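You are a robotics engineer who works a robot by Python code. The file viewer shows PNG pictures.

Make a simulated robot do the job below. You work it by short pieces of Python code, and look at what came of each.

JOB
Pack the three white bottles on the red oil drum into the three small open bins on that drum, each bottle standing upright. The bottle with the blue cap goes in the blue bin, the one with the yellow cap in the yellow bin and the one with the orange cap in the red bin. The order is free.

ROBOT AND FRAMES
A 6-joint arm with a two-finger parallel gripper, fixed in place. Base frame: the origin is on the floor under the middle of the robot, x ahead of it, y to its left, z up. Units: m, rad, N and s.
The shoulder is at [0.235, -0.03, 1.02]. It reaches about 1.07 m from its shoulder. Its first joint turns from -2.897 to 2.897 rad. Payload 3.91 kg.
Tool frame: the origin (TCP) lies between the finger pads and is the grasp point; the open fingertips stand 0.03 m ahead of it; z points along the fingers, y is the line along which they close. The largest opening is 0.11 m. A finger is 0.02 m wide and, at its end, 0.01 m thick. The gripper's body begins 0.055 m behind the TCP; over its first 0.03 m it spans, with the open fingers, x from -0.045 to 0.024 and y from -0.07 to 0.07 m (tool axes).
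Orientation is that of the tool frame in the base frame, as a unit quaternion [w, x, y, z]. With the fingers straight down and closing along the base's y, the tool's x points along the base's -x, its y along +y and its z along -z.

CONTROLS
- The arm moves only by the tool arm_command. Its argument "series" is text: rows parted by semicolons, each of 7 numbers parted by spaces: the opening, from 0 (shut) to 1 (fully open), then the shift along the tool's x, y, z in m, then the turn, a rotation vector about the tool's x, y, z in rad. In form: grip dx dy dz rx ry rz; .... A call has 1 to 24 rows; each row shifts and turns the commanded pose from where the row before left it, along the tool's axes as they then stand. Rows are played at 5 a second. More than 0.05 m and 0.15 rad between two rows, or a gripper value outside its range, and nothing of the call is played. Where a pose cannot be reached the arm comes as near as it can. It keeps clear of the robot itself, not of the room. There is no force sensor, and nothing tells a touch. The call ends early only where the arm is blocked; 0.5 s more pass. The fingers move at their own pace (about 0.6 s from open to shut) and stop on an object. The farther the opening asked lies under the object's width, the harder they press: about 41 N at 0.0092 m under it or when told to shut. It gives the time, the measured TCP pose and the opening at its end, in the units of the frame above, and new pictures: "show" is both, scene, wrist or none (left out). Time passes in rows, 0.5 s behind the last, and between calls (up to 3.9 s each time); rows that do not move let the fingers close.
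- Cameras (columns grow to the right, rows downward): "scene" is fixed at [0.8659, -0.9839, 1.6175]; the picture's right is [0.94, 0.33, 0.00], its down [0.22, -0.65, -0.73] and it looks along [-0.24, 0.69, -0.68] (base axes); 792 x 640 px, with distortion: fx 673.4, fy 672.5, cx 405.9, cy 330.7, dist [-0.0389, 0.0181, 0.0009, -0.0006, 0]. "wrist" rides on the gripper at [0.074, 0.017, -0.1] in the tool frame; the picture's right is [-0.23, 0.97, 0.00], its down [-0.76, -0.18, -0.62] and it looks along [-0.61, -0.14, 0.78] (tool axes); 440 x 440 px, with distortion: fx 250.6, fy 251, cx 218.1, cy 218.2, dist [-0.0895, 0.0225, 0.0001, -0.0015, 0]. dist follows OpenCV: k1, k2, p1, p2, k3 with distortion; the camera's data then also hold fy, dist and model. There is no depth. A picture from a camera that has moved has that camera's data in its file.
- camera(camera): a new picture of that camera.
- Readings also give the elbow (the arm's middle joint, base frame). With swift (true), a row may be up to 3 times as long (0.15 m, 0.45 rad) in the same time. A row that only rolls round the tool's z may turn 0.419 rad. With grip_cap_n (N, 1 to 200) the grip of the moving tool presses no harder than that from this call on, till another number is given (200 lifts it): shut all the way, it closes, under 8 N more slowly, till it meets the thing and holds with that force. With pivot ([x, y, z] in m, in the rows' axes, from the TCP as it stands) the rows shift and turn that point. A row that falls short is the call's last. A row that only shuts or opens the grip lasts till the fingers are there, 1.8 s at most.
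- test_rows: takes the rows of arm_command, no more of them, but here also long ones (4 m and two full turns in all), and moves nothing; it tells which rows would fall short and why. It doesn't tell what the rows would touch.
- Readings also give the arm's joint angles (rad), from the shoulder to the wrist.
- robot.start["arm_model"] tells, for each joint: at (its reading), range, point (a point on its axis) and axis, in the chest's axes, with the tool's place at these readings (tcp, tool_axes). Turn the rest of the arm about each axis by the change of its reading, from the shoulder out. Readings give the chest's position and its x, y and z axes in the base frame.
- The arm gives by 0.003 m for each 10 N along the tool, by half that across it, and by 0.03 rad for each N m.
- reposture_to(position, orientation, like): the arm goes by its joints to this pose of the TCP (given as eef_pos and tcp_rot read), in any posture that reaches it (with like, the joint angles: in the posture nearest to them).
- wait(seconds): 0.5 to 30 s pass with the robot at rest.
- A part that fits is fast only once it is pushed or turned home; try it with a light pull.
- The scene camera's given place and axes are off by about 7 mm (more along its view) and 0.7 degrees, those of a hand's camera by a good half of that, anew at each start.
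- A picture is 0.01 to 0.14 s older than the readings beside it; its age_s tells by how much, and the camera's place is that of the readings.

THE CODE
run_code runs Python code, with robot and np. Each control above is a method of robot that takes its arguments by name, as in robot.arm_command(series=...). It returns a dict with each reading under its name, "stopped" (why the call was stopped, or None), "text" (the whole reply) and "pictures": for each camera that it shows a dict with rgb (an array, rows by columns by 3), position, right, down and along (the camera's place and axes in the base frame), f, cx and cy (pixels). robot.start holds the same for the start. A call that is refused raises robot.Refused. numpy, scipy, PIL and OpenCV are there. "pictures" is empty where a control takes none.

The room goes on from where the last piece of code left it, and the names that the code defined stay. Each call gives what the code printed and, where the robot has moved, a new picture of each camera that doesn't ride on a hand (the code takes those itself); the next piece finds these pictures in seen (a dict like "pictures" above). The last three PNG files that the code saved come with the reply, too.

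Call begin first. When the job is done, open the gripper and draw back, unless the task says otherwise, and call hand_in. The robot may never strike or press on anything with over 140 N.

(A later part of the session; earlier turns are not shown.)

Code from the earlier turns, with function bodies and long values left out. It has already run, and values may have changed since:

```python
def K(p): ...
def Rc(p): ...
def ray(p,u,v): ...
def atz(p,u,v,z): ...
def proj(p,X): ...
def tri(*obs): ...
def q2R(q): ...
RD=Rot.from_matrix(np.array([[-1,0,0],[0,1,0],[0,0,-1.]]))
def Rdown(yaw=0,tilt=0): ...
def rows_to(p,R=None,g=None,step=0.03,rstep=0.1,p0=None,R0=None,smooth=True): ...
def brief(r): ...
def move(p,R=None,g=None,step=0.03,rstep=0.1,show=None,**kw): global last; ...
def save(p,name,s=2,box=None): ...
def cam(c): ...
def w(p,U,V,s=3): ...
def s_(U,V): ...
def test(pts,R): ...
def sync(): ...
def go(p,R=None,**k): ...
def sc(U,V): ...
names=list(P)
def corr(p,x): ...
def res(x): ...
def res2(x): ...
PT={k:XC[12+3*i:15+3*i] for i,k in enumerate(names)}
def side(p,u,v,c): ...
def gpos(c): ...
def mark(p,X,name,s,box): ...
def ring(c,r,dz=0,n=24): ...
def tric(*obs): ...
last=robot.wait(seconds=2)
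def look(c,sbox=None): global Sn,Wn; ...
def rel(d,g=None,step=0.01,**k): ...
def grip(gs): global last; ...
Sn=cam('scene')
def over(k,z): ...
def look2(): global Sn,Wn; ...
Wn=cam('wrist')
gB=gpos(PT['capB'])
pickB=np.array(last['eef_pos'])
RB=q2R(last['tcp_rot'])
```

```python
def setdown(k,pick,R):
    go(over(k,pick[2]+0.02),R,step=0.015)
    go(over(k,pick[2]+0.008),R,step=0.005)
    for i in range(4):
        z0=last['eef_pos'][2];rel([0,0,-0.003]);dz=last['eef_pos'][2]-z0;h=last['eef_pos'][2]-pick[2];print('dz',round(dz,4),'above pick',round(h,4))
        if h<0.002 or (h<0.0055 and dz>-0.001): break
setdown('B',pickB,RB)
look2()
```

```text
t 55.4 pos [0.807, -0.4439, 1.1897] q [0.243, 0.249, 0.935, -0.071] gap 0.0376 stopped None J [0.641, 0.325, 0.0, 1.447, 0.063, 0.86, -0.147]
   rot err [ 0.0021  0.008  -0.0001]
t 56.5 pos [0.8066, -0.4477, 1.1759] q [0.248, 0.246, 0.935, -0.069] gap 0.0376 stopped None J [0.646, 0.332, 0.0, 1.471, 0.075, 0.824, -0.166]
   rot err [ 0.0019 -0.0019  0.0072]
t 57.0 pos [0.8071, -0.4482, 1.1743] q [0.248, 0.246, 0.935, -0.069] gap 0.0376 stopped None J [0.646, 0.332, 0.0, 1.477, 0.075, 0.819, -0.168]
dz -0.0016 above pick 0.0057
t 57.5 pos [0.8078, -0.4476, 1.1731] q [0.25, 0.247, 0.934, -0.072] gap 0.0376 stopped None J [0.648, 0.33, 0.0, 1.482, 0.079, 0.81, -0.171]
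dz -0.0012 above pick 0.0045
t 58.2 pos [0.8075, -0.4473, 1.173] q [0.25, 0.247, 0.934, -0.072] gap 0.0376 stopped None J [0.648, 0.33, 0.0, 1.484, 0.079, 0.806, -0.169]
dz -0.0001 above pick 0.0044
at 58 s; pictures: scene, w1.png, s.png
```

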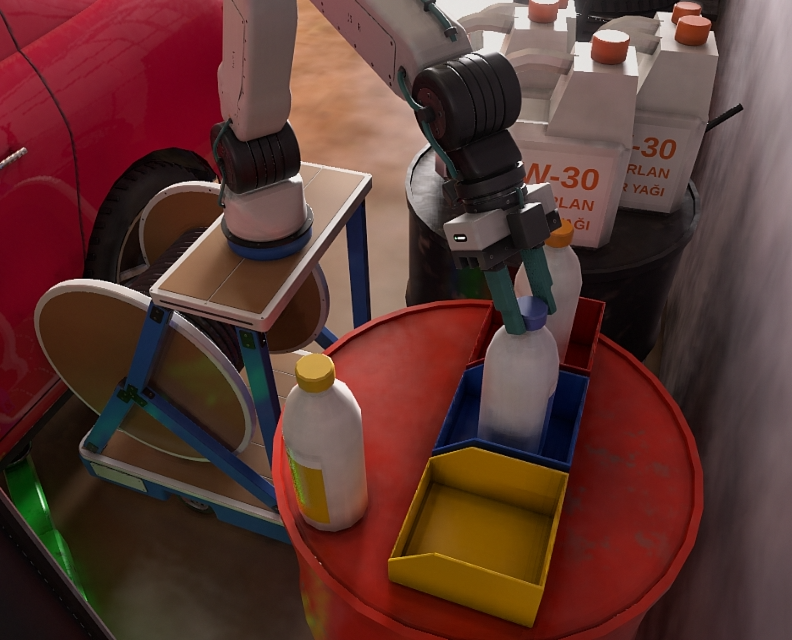

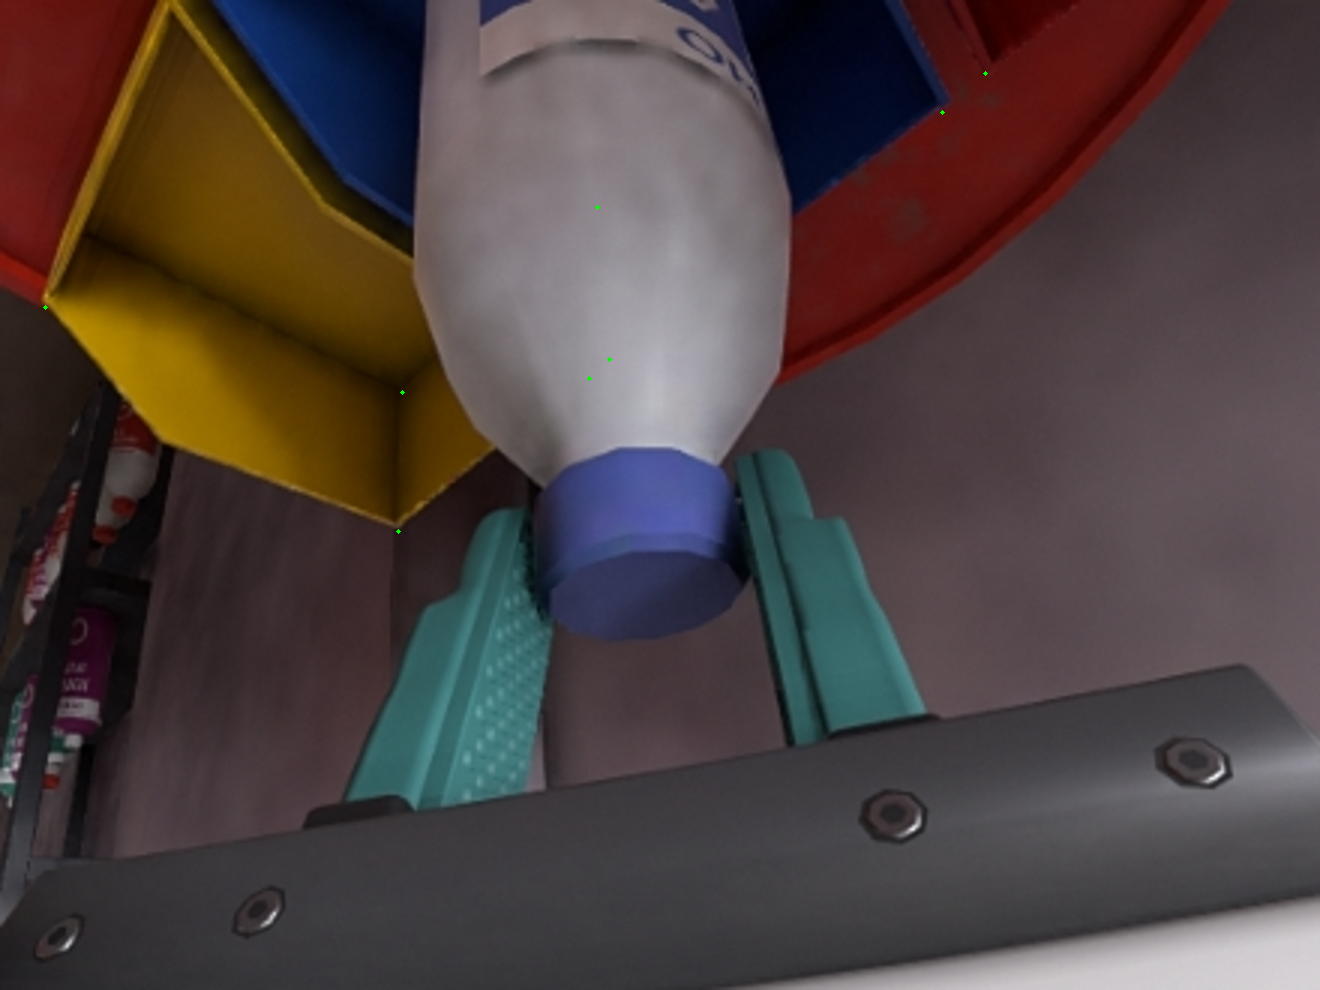

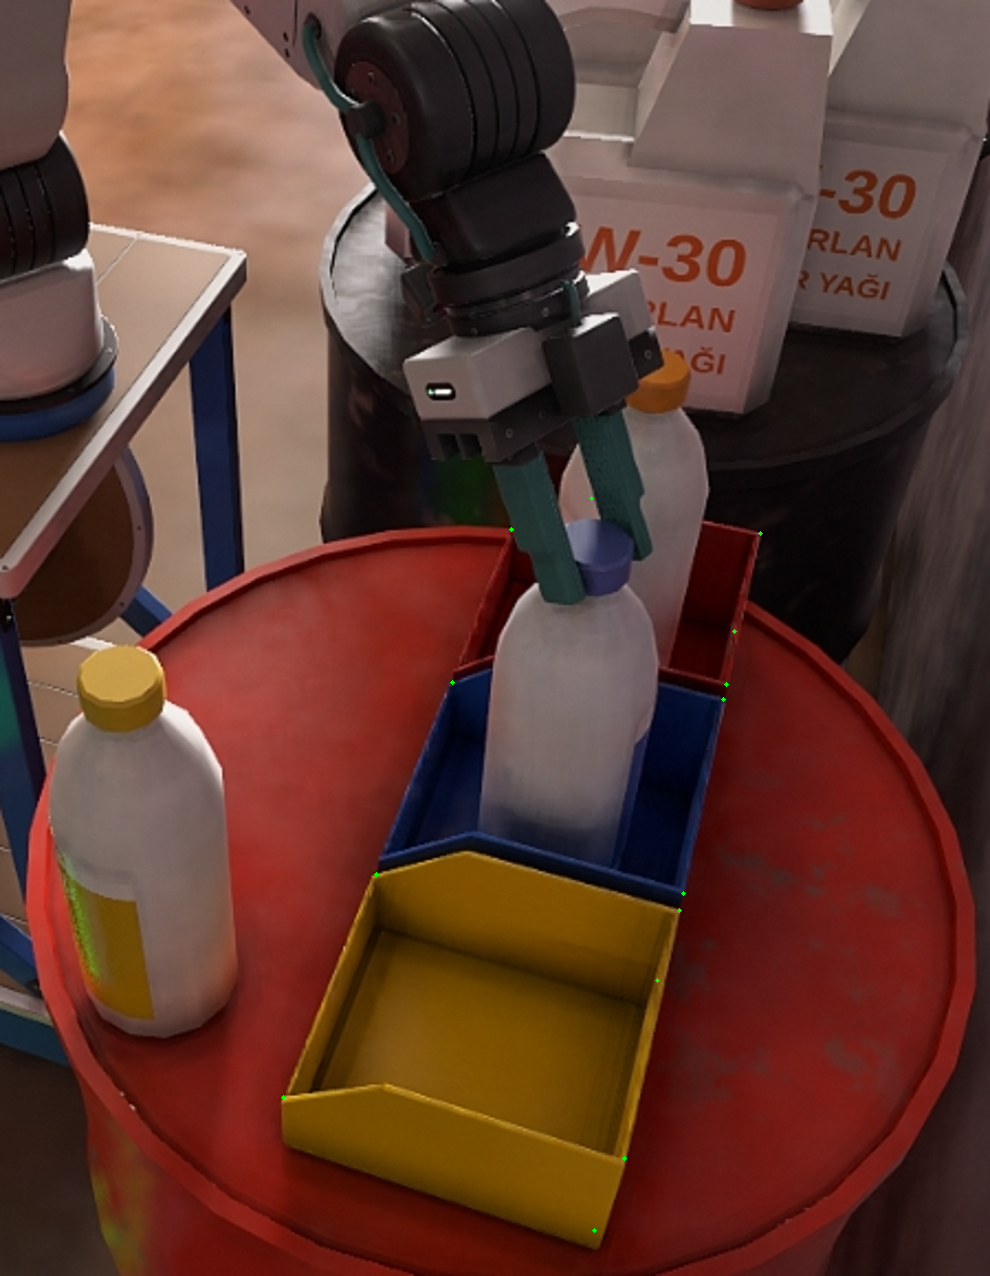

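```python
grip([0.28,0.33,0.37,0.45,0.6,0.7])
rel([0,0,0.075],step=0.015)
gY=gpos(PT['capY'])
go(gY+[0,0,0.075],step=0.03)
go(gY+[0,0,0.045],step=0.015)
look(PT['capY'])
```

```text
t 60.1 pos [0.807, -0.4477, 1.169] q [0.251, 0.246, 0.934, -0.071] gap 0.0765 stopped None J [0.648, 0.332, 0.0, 1.492, 0.08, 0.794, -0.171]
t 61.9 pos [0.8075, -0.4463, 1.2438] q [0.25, 0.245, 0.934, -0.07] gap 0.0765 stopped None J [0.646, 0.316, 0.0, 1.339, 0.07, 0.962, -0.154]
t 65.2 pos [0.6276, -0.5973, 1.2444] q [0.25, 0.251, 0.933, -0.067] gap 0.0765 stopped None J [1.038, 0.3, 0.0, 1.361, 0.288, 1.033, -0.604]
   rot err [ 0.0005 -0.0001 -0.0019]
t 66.2 pos [0.6276, -0.5945, 1.2118] q [0.25, 0.251, 0.933, -0.067] gap 0.0765 stopped None J [1.035, 0.297, 0.0, 1.438, 0.3, 0.962, -0.627]
   rot err [ 0.0005 -0.0001 -0.0019]
at 66 s; pictures: scene, w1.png, s.png
```

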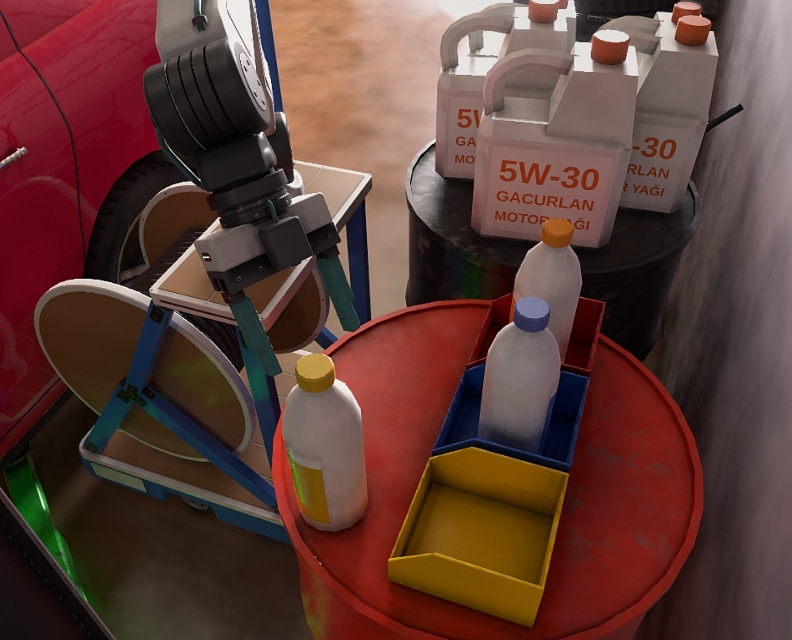

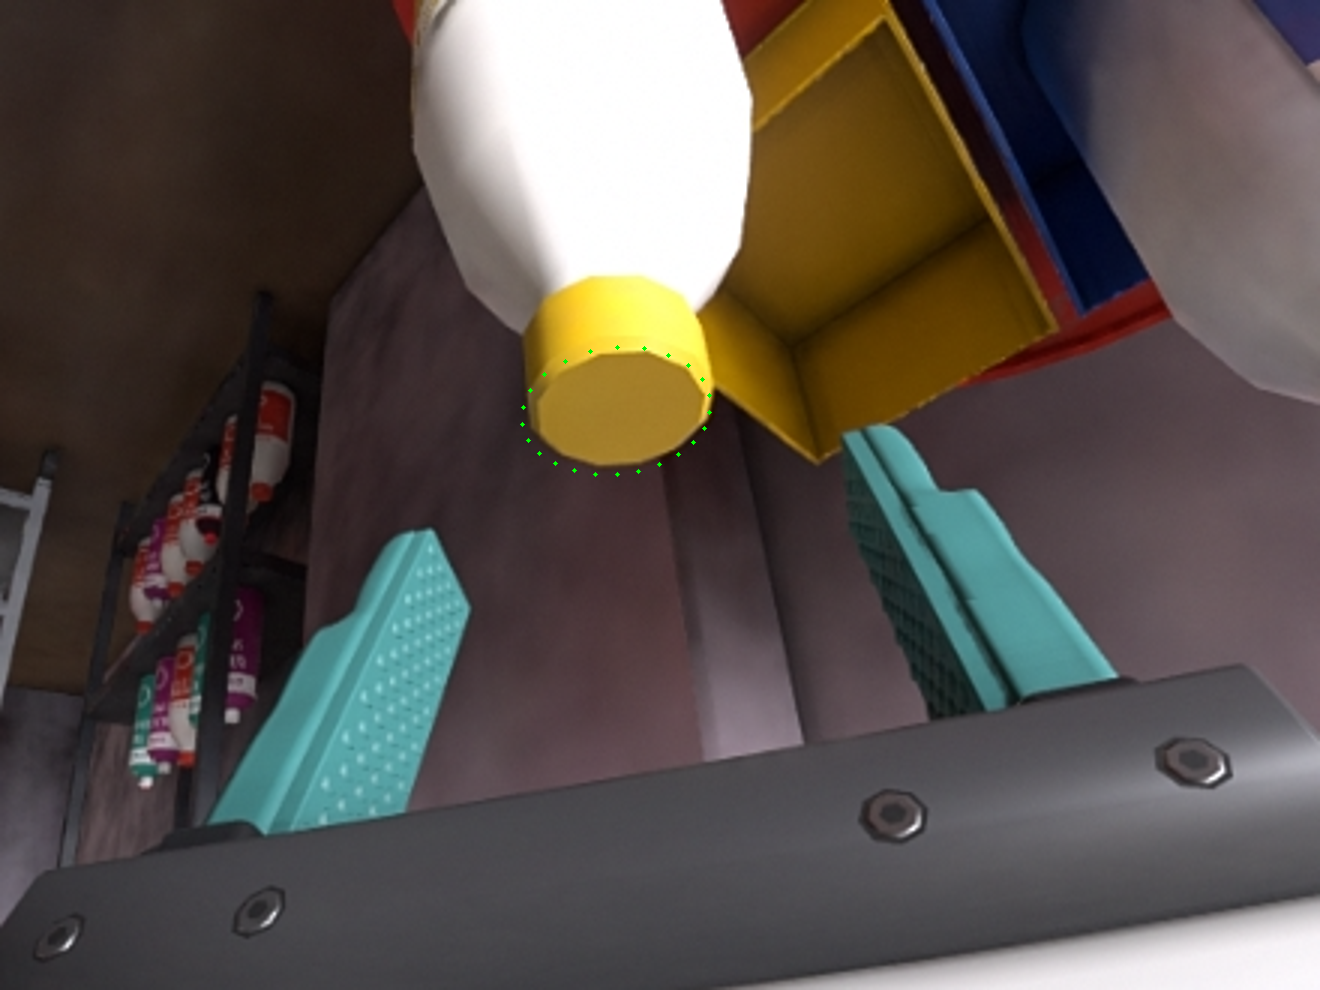

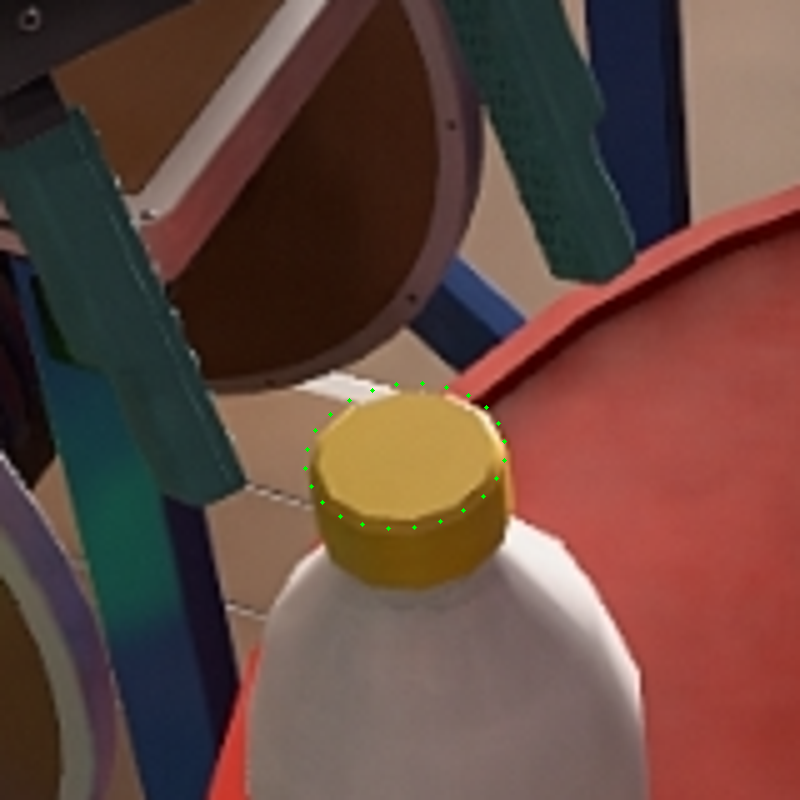

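```python
go(gY+[0,0,0.0005],step=0.012)
look(PT['capY']);print(gY)
```

```text
t 67.6 pos [0.6296, -0.5955, 1.1708] q [0.25, 0.251, 0.933, -0.067] gap 0.0765 stopped None J [1.033, 0.311, 0.0, 1.515, 0.321, 0.874, -0.66]
   rot err [ 0.0005 -0.0001 -0.0019]
[ 0.6281 -0.5956  1.169 ]
at 68 s; pictures: scene, w1.png, s.png
```

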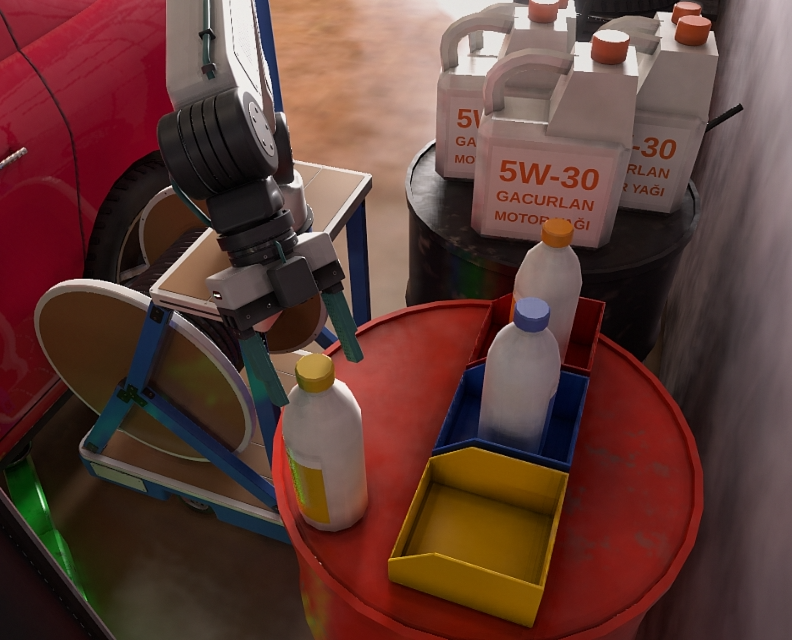

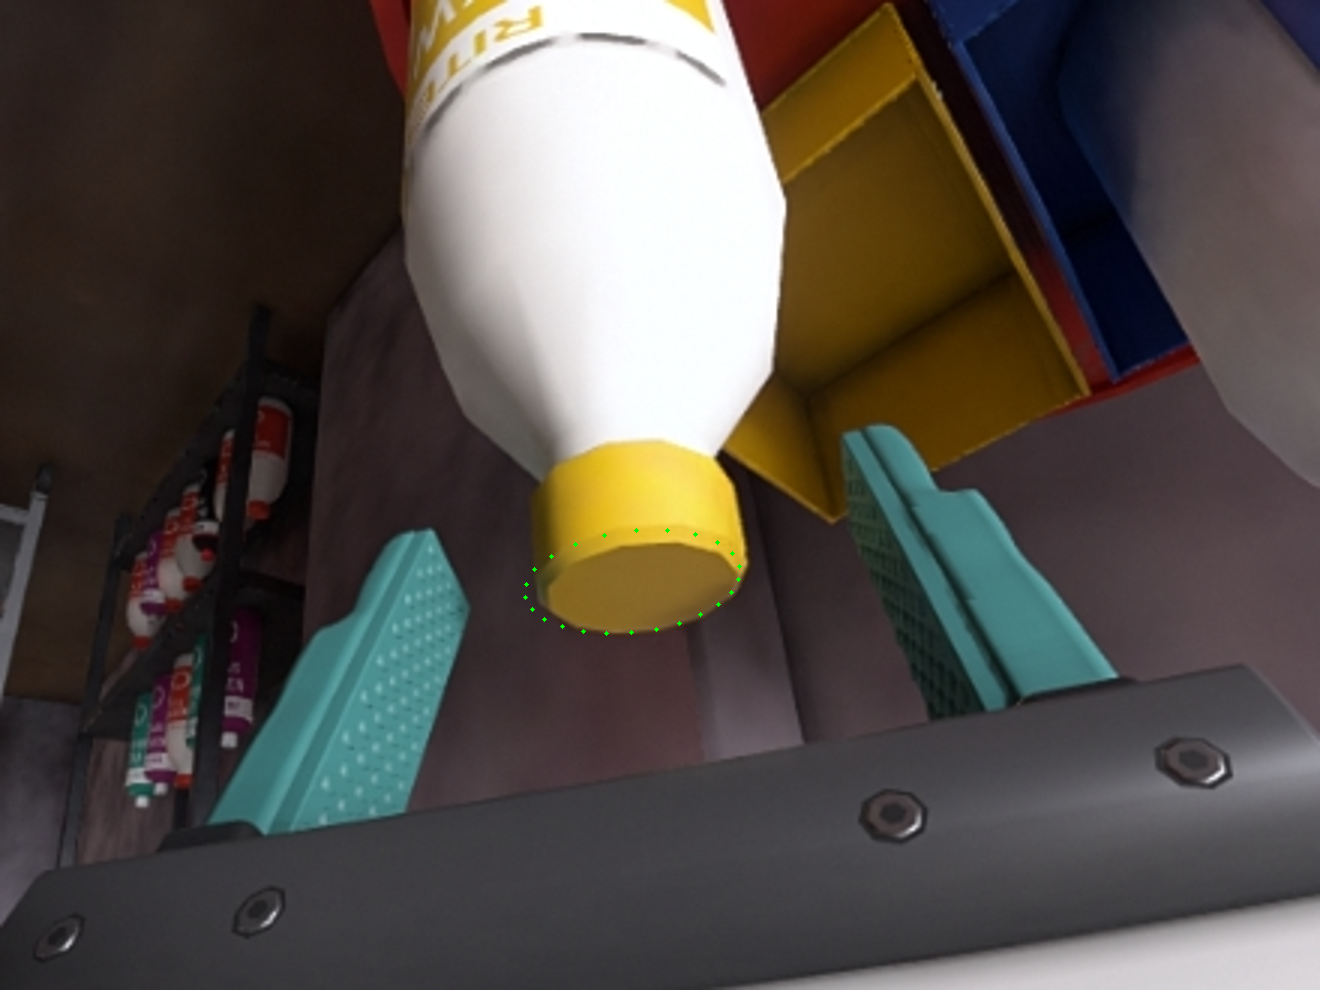

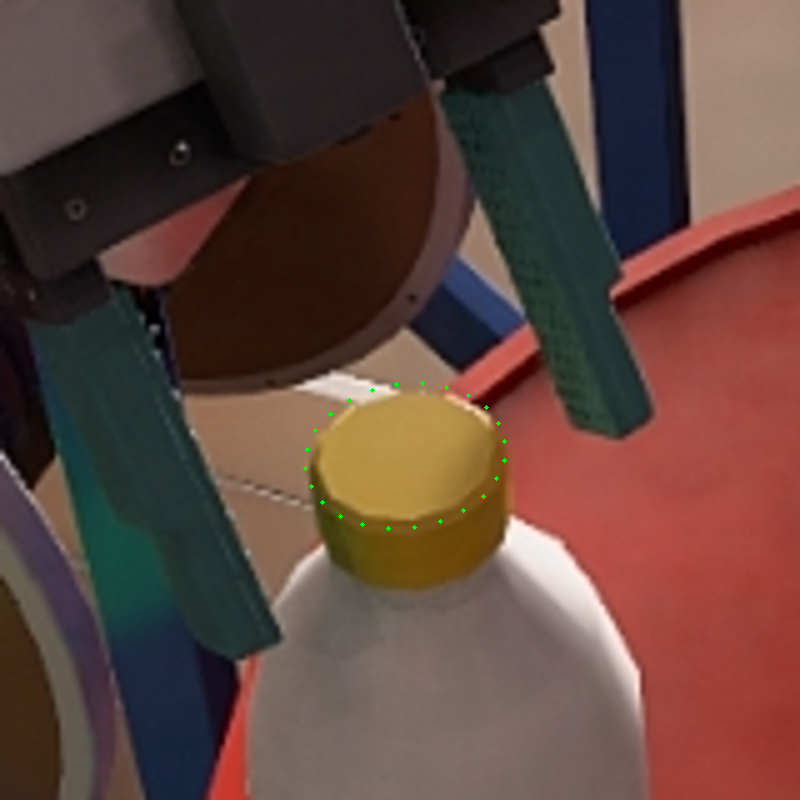

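```python
rel([0,0,-0.0012],g=0.55)
grip([0.45,0.38,0.32,0.25,0.0,0.0])
pickY=np.array(last['eef_pos']);RY=q2R(last['tcp_rot'])
assert 0.034<last['finger_gap']<0.042
rel([0,0,0.02],step=0.006)
look2()
```

```text
t 68.3 pos [0.6299, -0.5943, 1.1697] q [0.25, 0.251, 0.933, -0.067] gap 0.0606 stopped None J [1.033, 0.311, 0.0, 1.518, 0.323, 0.871, -0.661]
t 70.3 pos [0.6289, -0.5964, 1.1702] q [0.25, 0.251, 0.933, -0.067] gap 0.0374 stopped None J [1.035, 0.312, 0.0, 1.515, 0.325, 0.874, -0.661]
t 71.7 pos [0.6285, -0.5952, 1.1888] q [0.249, 0.251, 0.933, -0.068] gap 0.0374 stopped None J [1.033, 0.305, 0.0, 1.478, 0.307, 0.916, -0.642]
at 72 s; pictures: scene, w1.png, s.png
```

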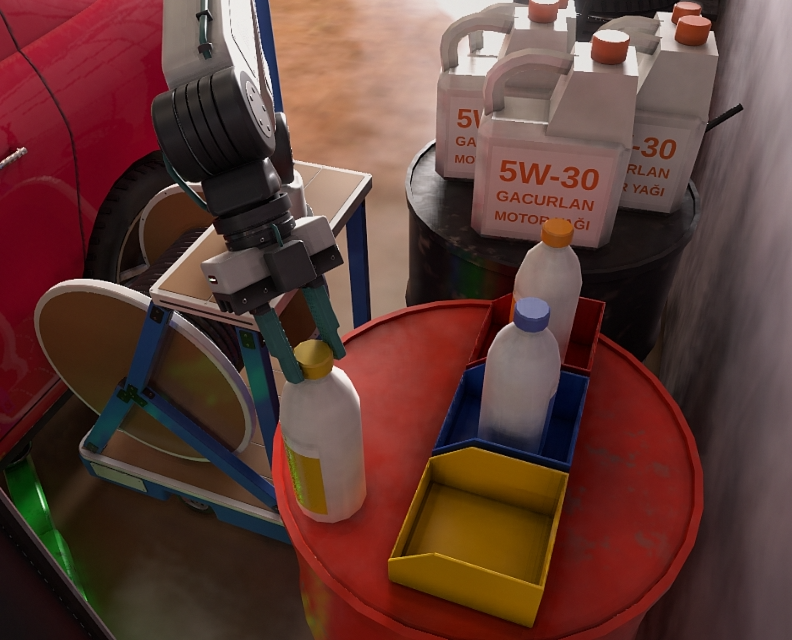

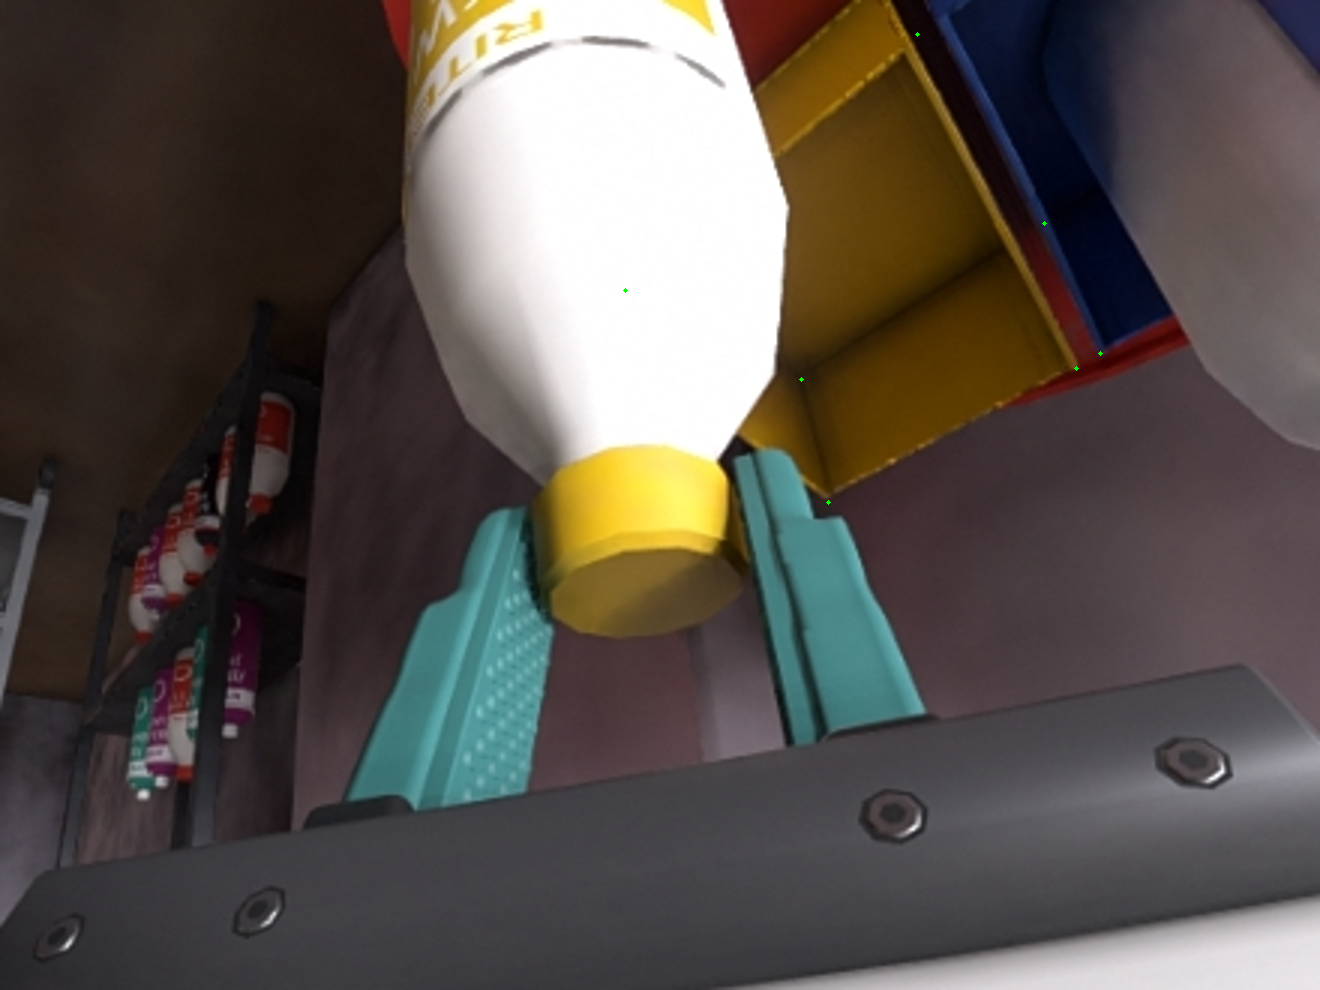

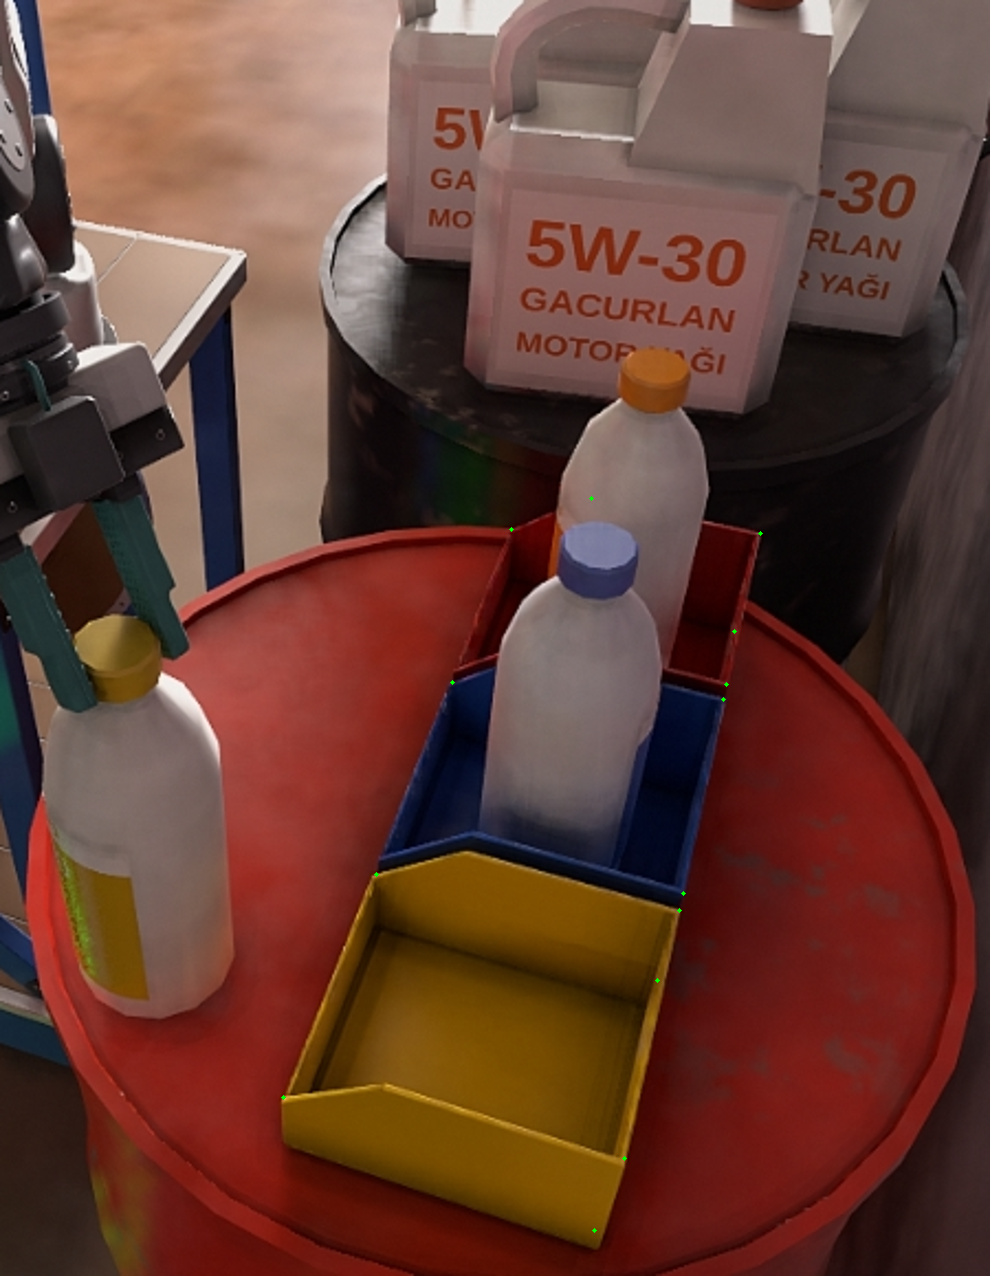

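```python
sync();test([np.r_[pickY[:2],1.27],over('Y',1.27),over('Y',1.17)],RY)
go(np.r_[pickY[:2],1.27],RY,step=0.02)
go(over('Y',1.27),RY,step=0.02)
look2()
```

```text
every row is in reach
t 73.4 pos [0.6282, -0.5967, 1.269] q [0.251, 0.25, 0.933, -0.067] gap 0.0374 stopped None J [1.037, 0.302, 0.0, 1.297, 0.281, 1.091, -0.585]
   rot err [-0.001  -0.0017  0.002 ]
t 76.8 pos [0.8064, -0.5953, 1.2711] q [0.251, 0.25, 0.933, -0.067] gap 0.0374 stopped None J [0.817, 0.625, 0.0, 0.794, 0.155, 1.218, -0.307]
   rot err [-0.001  -0.0017  0.002 ]
Traceback (most recent call last):
  File "code25", line 5, in <module>
    look2()
    ~~~~~^^
  File "code14", line 10, in look2
    mark(Wn,Xs,'w1.png',3,(0,0,440,330));mark(Sn,Xs,'s.png',2.2,(260,60,710,640))
    ~~~~^^^^^^^^^^^^^^^^^^^^^^^^^^^^^^^^
  File "code9", line 11, in mark
    for u,v in proj(corr(p,XC),X): cv2.circle(im,(int((u+.5-box[0])*s),int((v+.5-box[1])*s)),2,(0,255,0),-1)
                                   ~~~~~~~~~~^^^^^^^^^^^^^^^^^^^^^^^^^^^^^^^^^^^^^^^^^^^^^^^^^^^^^^^^^^^^^^^
cv2.error: OpenCV(4.12.0) :-1: error: (-5:Bad argument) in function 'circle'
> Overload resolution failed:
>  - Can't parse 'center'. Sequence item with index 0 has a wrong type
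>  - Can't parse 'center'. Sequence item with index 0 has a wrong type
at 77 s; pictures: scene
```

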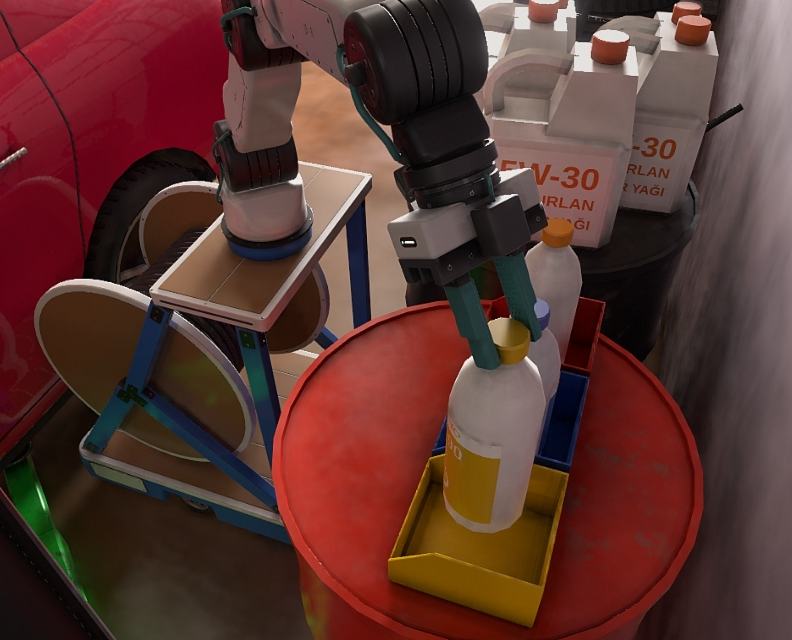

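```python
def look2():
    global Wn,Sn
    Wn=cam('wrist');Sn=cam('scene')
    save(Wn,'w1.png',2,(0,0,440,330));mark(Sn,np.array([PT[k] for k in names[3:]]),'s.png',2.2,(260,60,710,640))
setdown('Y',pickY,RY)
look2()
```

```text
t 78.7 pos [0.8062, -0.5948, 1.1912] q [0.246, 0.25, 0.934, -0.066] gap 0.0374 stopped None J [0.815, 0.593, 0.0, 1.037, 0.166, 1.019, -0.342]
   rot err [0.0035 0.0076 0.0023]
t 79.9 pos [0.8072, -0.5969, 1.178] q [0.25, 0.25, 0.933, -0.067] gap 0.0374 stopped None J [0.817, 0.588, 0.0, 1.075, 0.175, 0.979, -0.353]
   rot err [-0.0005  0.0001  0.0019]
t 80.5 pos [0.8065, -0.5954, 1.1761] q [0.25, 0.251, 0.933, -0.067] gap 0.0374 stopped None J [0.817, 0.588, 0.0, 1.082, 0.175, 0.974, -0.353]
dz -0.0019 above pick 0.0059
t 80.9 pos [0.8064, -0.5955, 1.1739] q [0.251, 0.251, 0.932, -0.067] gap 0.0374 stopped None J [0.817, 0.588, 0.0, 1.087, 0.176, 0.967, -0.353]
dz -0.0022 above pick 0.0037
t 81.3 pos [0.8058, -0.5953, 1.1741] q [0.253, 0.251, 0.932, -0.067] gap 0.0374 stopped None J [0.819, 0.588, 0.0, 1.087, 0.18, 0.967, -0.356]
dz 0.0002 above pick 0.0039
at 81 s; pictures: scene, w1.png, s.png
```

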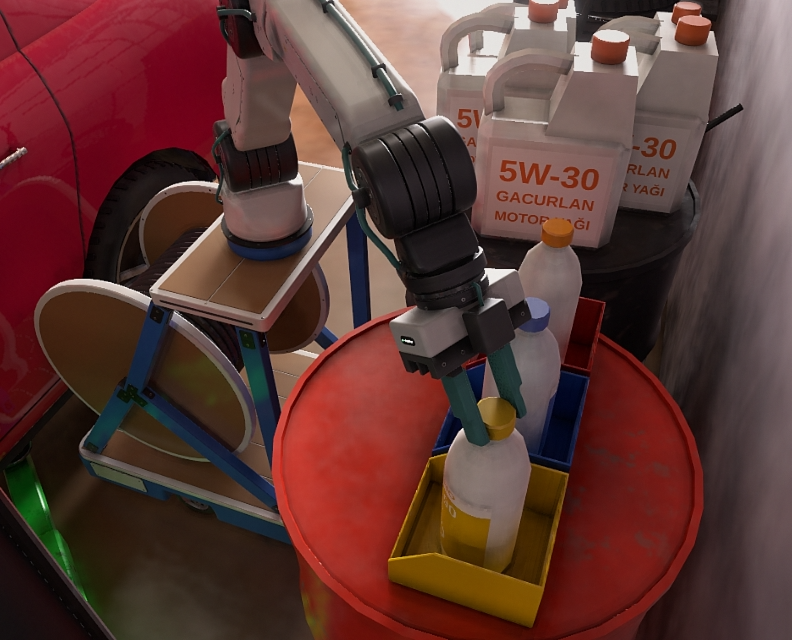

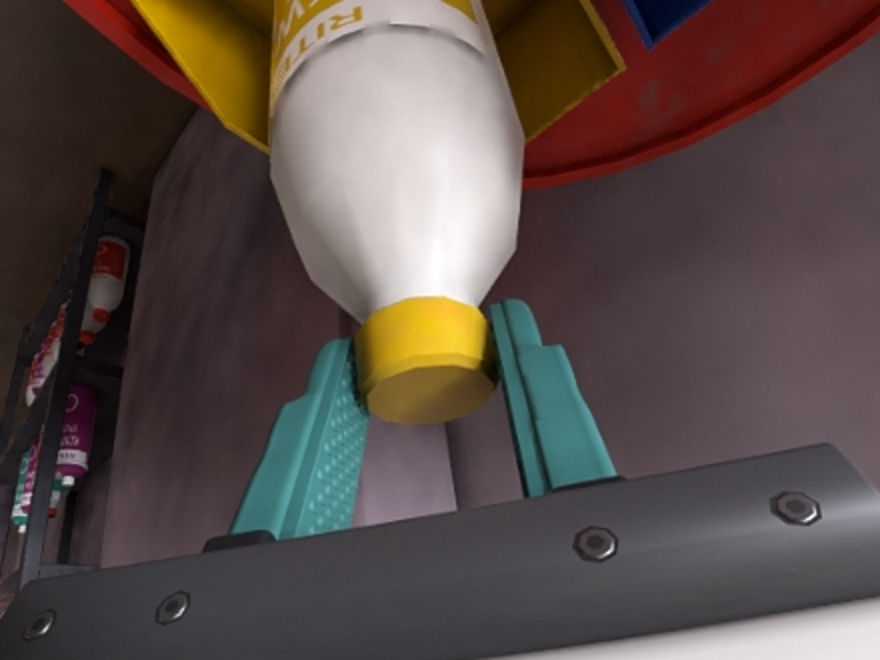

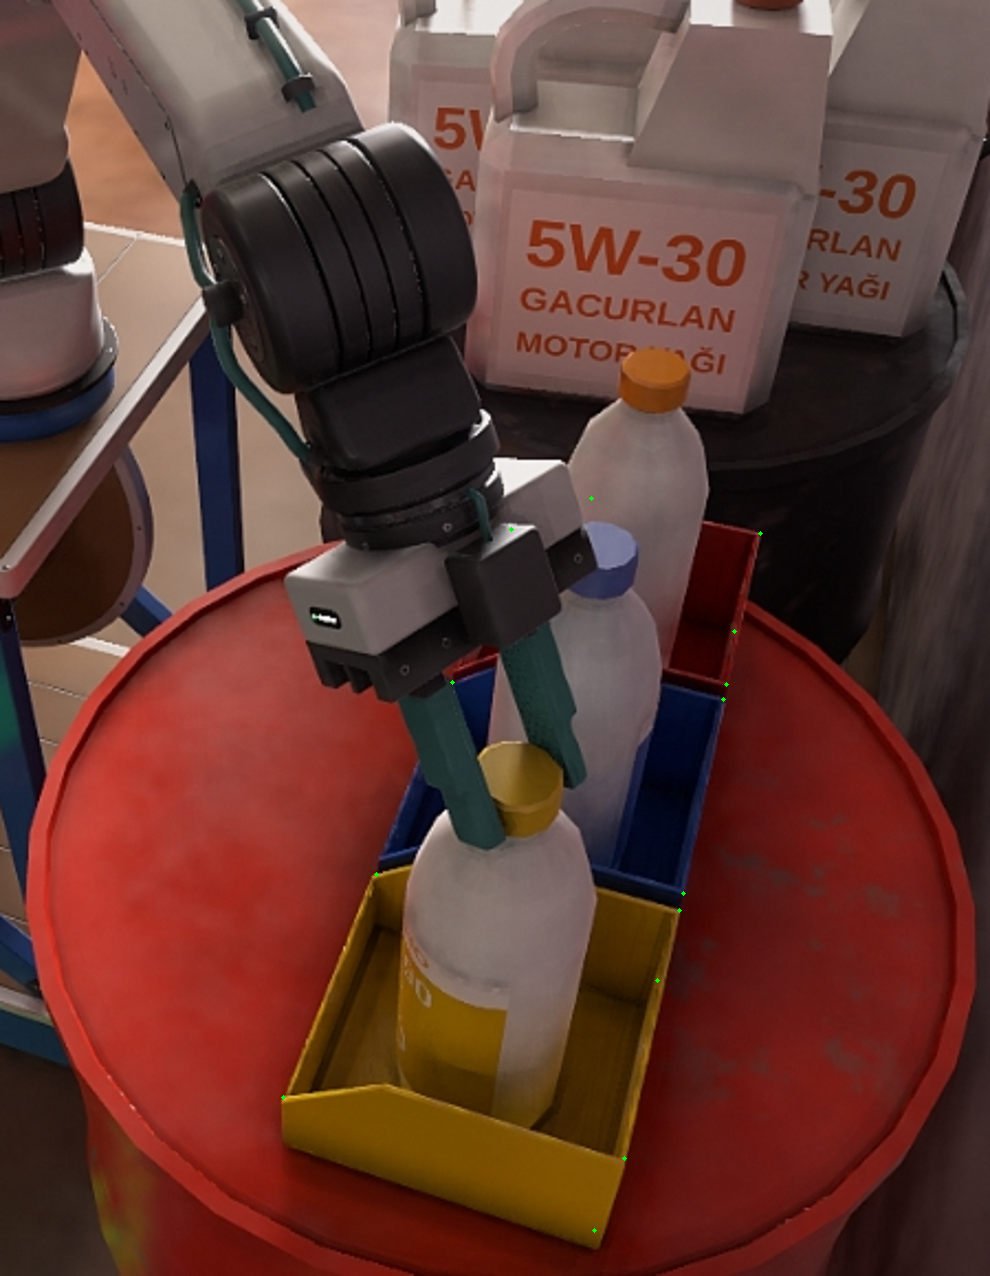

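```python
grip([0.28,0.33,0.37,0.45,0.6,0.7])
rel([0,0,0.085],step=0.015)
go([0.62,-0.45,1.33],RD,g=1.0)
last=robot.wait(seconds=3)
look2();save(Wn,'w1.png',3,(0,0,440,330))
```

```text
t 83.5 pos [0.8056, -0.5965, 1.17] q [0.253, 0.251, 0.932, -0.066] gap 0.077 stopped None J [0.819, 0.586, 0.0, 1.098, 0.183, 0.956, -0.36]
t 85.8 pos [0.8071, -0.5968, 1.2534] q [0.253, 0.251, 0.932, -0.066] gap 0.077 stopped None J [0.819, 0.614, 0.0, 0.855, 0.162, 1.168, -0.318]
t 88.5 pos [0.6209, -0.4484, 1.33] q [-0.001, 0.002, 1.0, -0.003] gap 0.1099 stopped None J [0.824, 0.26, 0.0, 1.147, -0.005, 1.731, -0.82]
   rot err [-0.006  0.002 -0.004]
at 91 s; pictures: scene, s.png, w1.png
```

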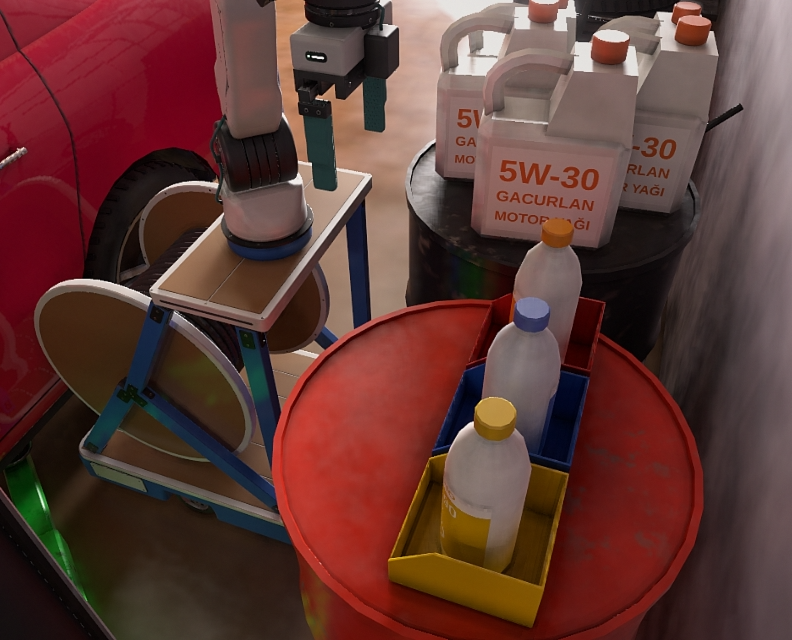

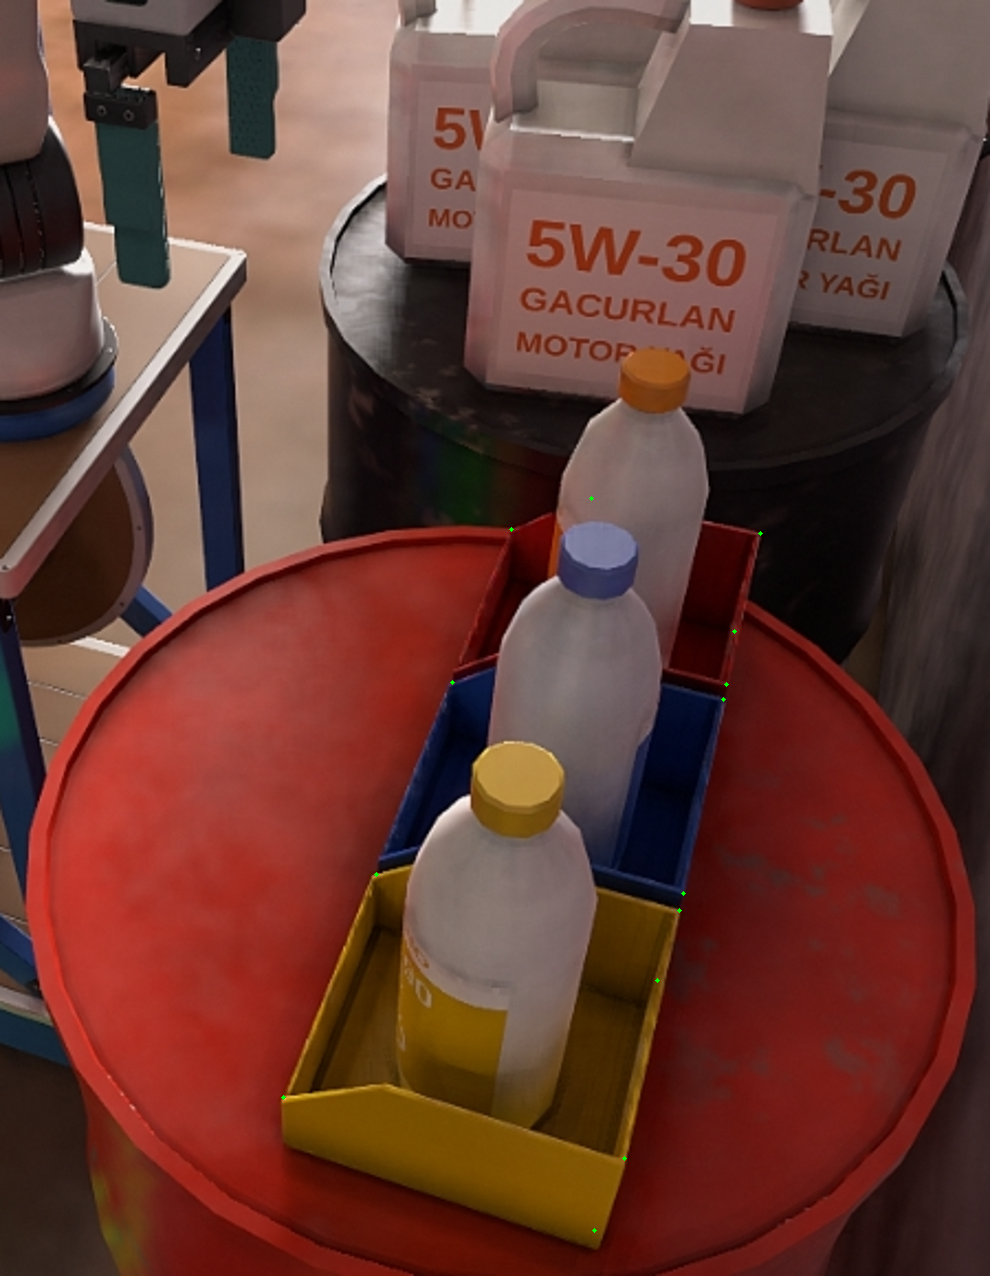

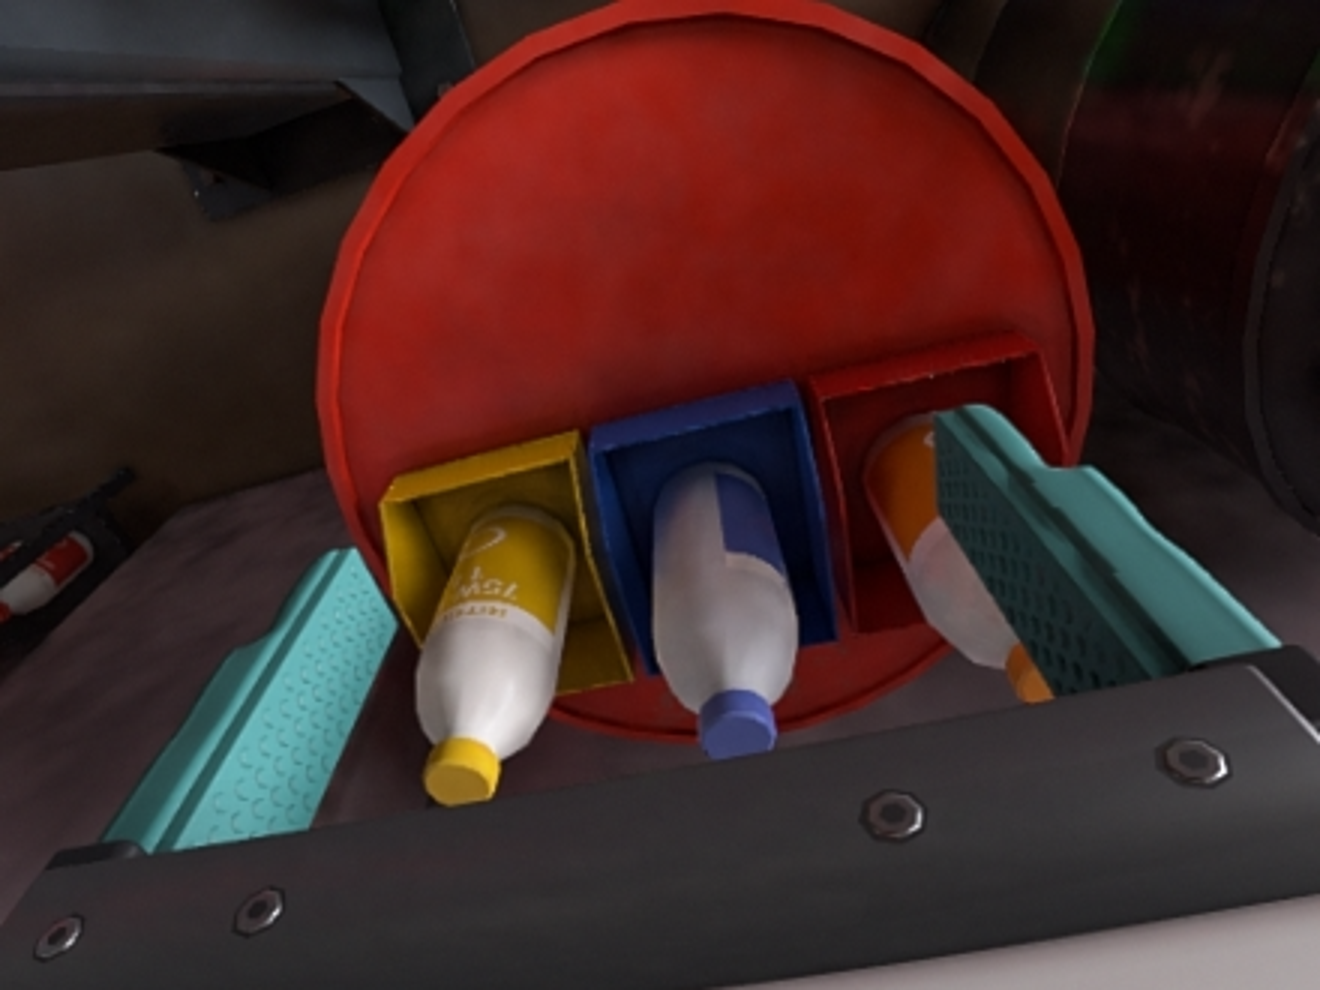

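Request:
hand_in()

```text
Handed in.
```

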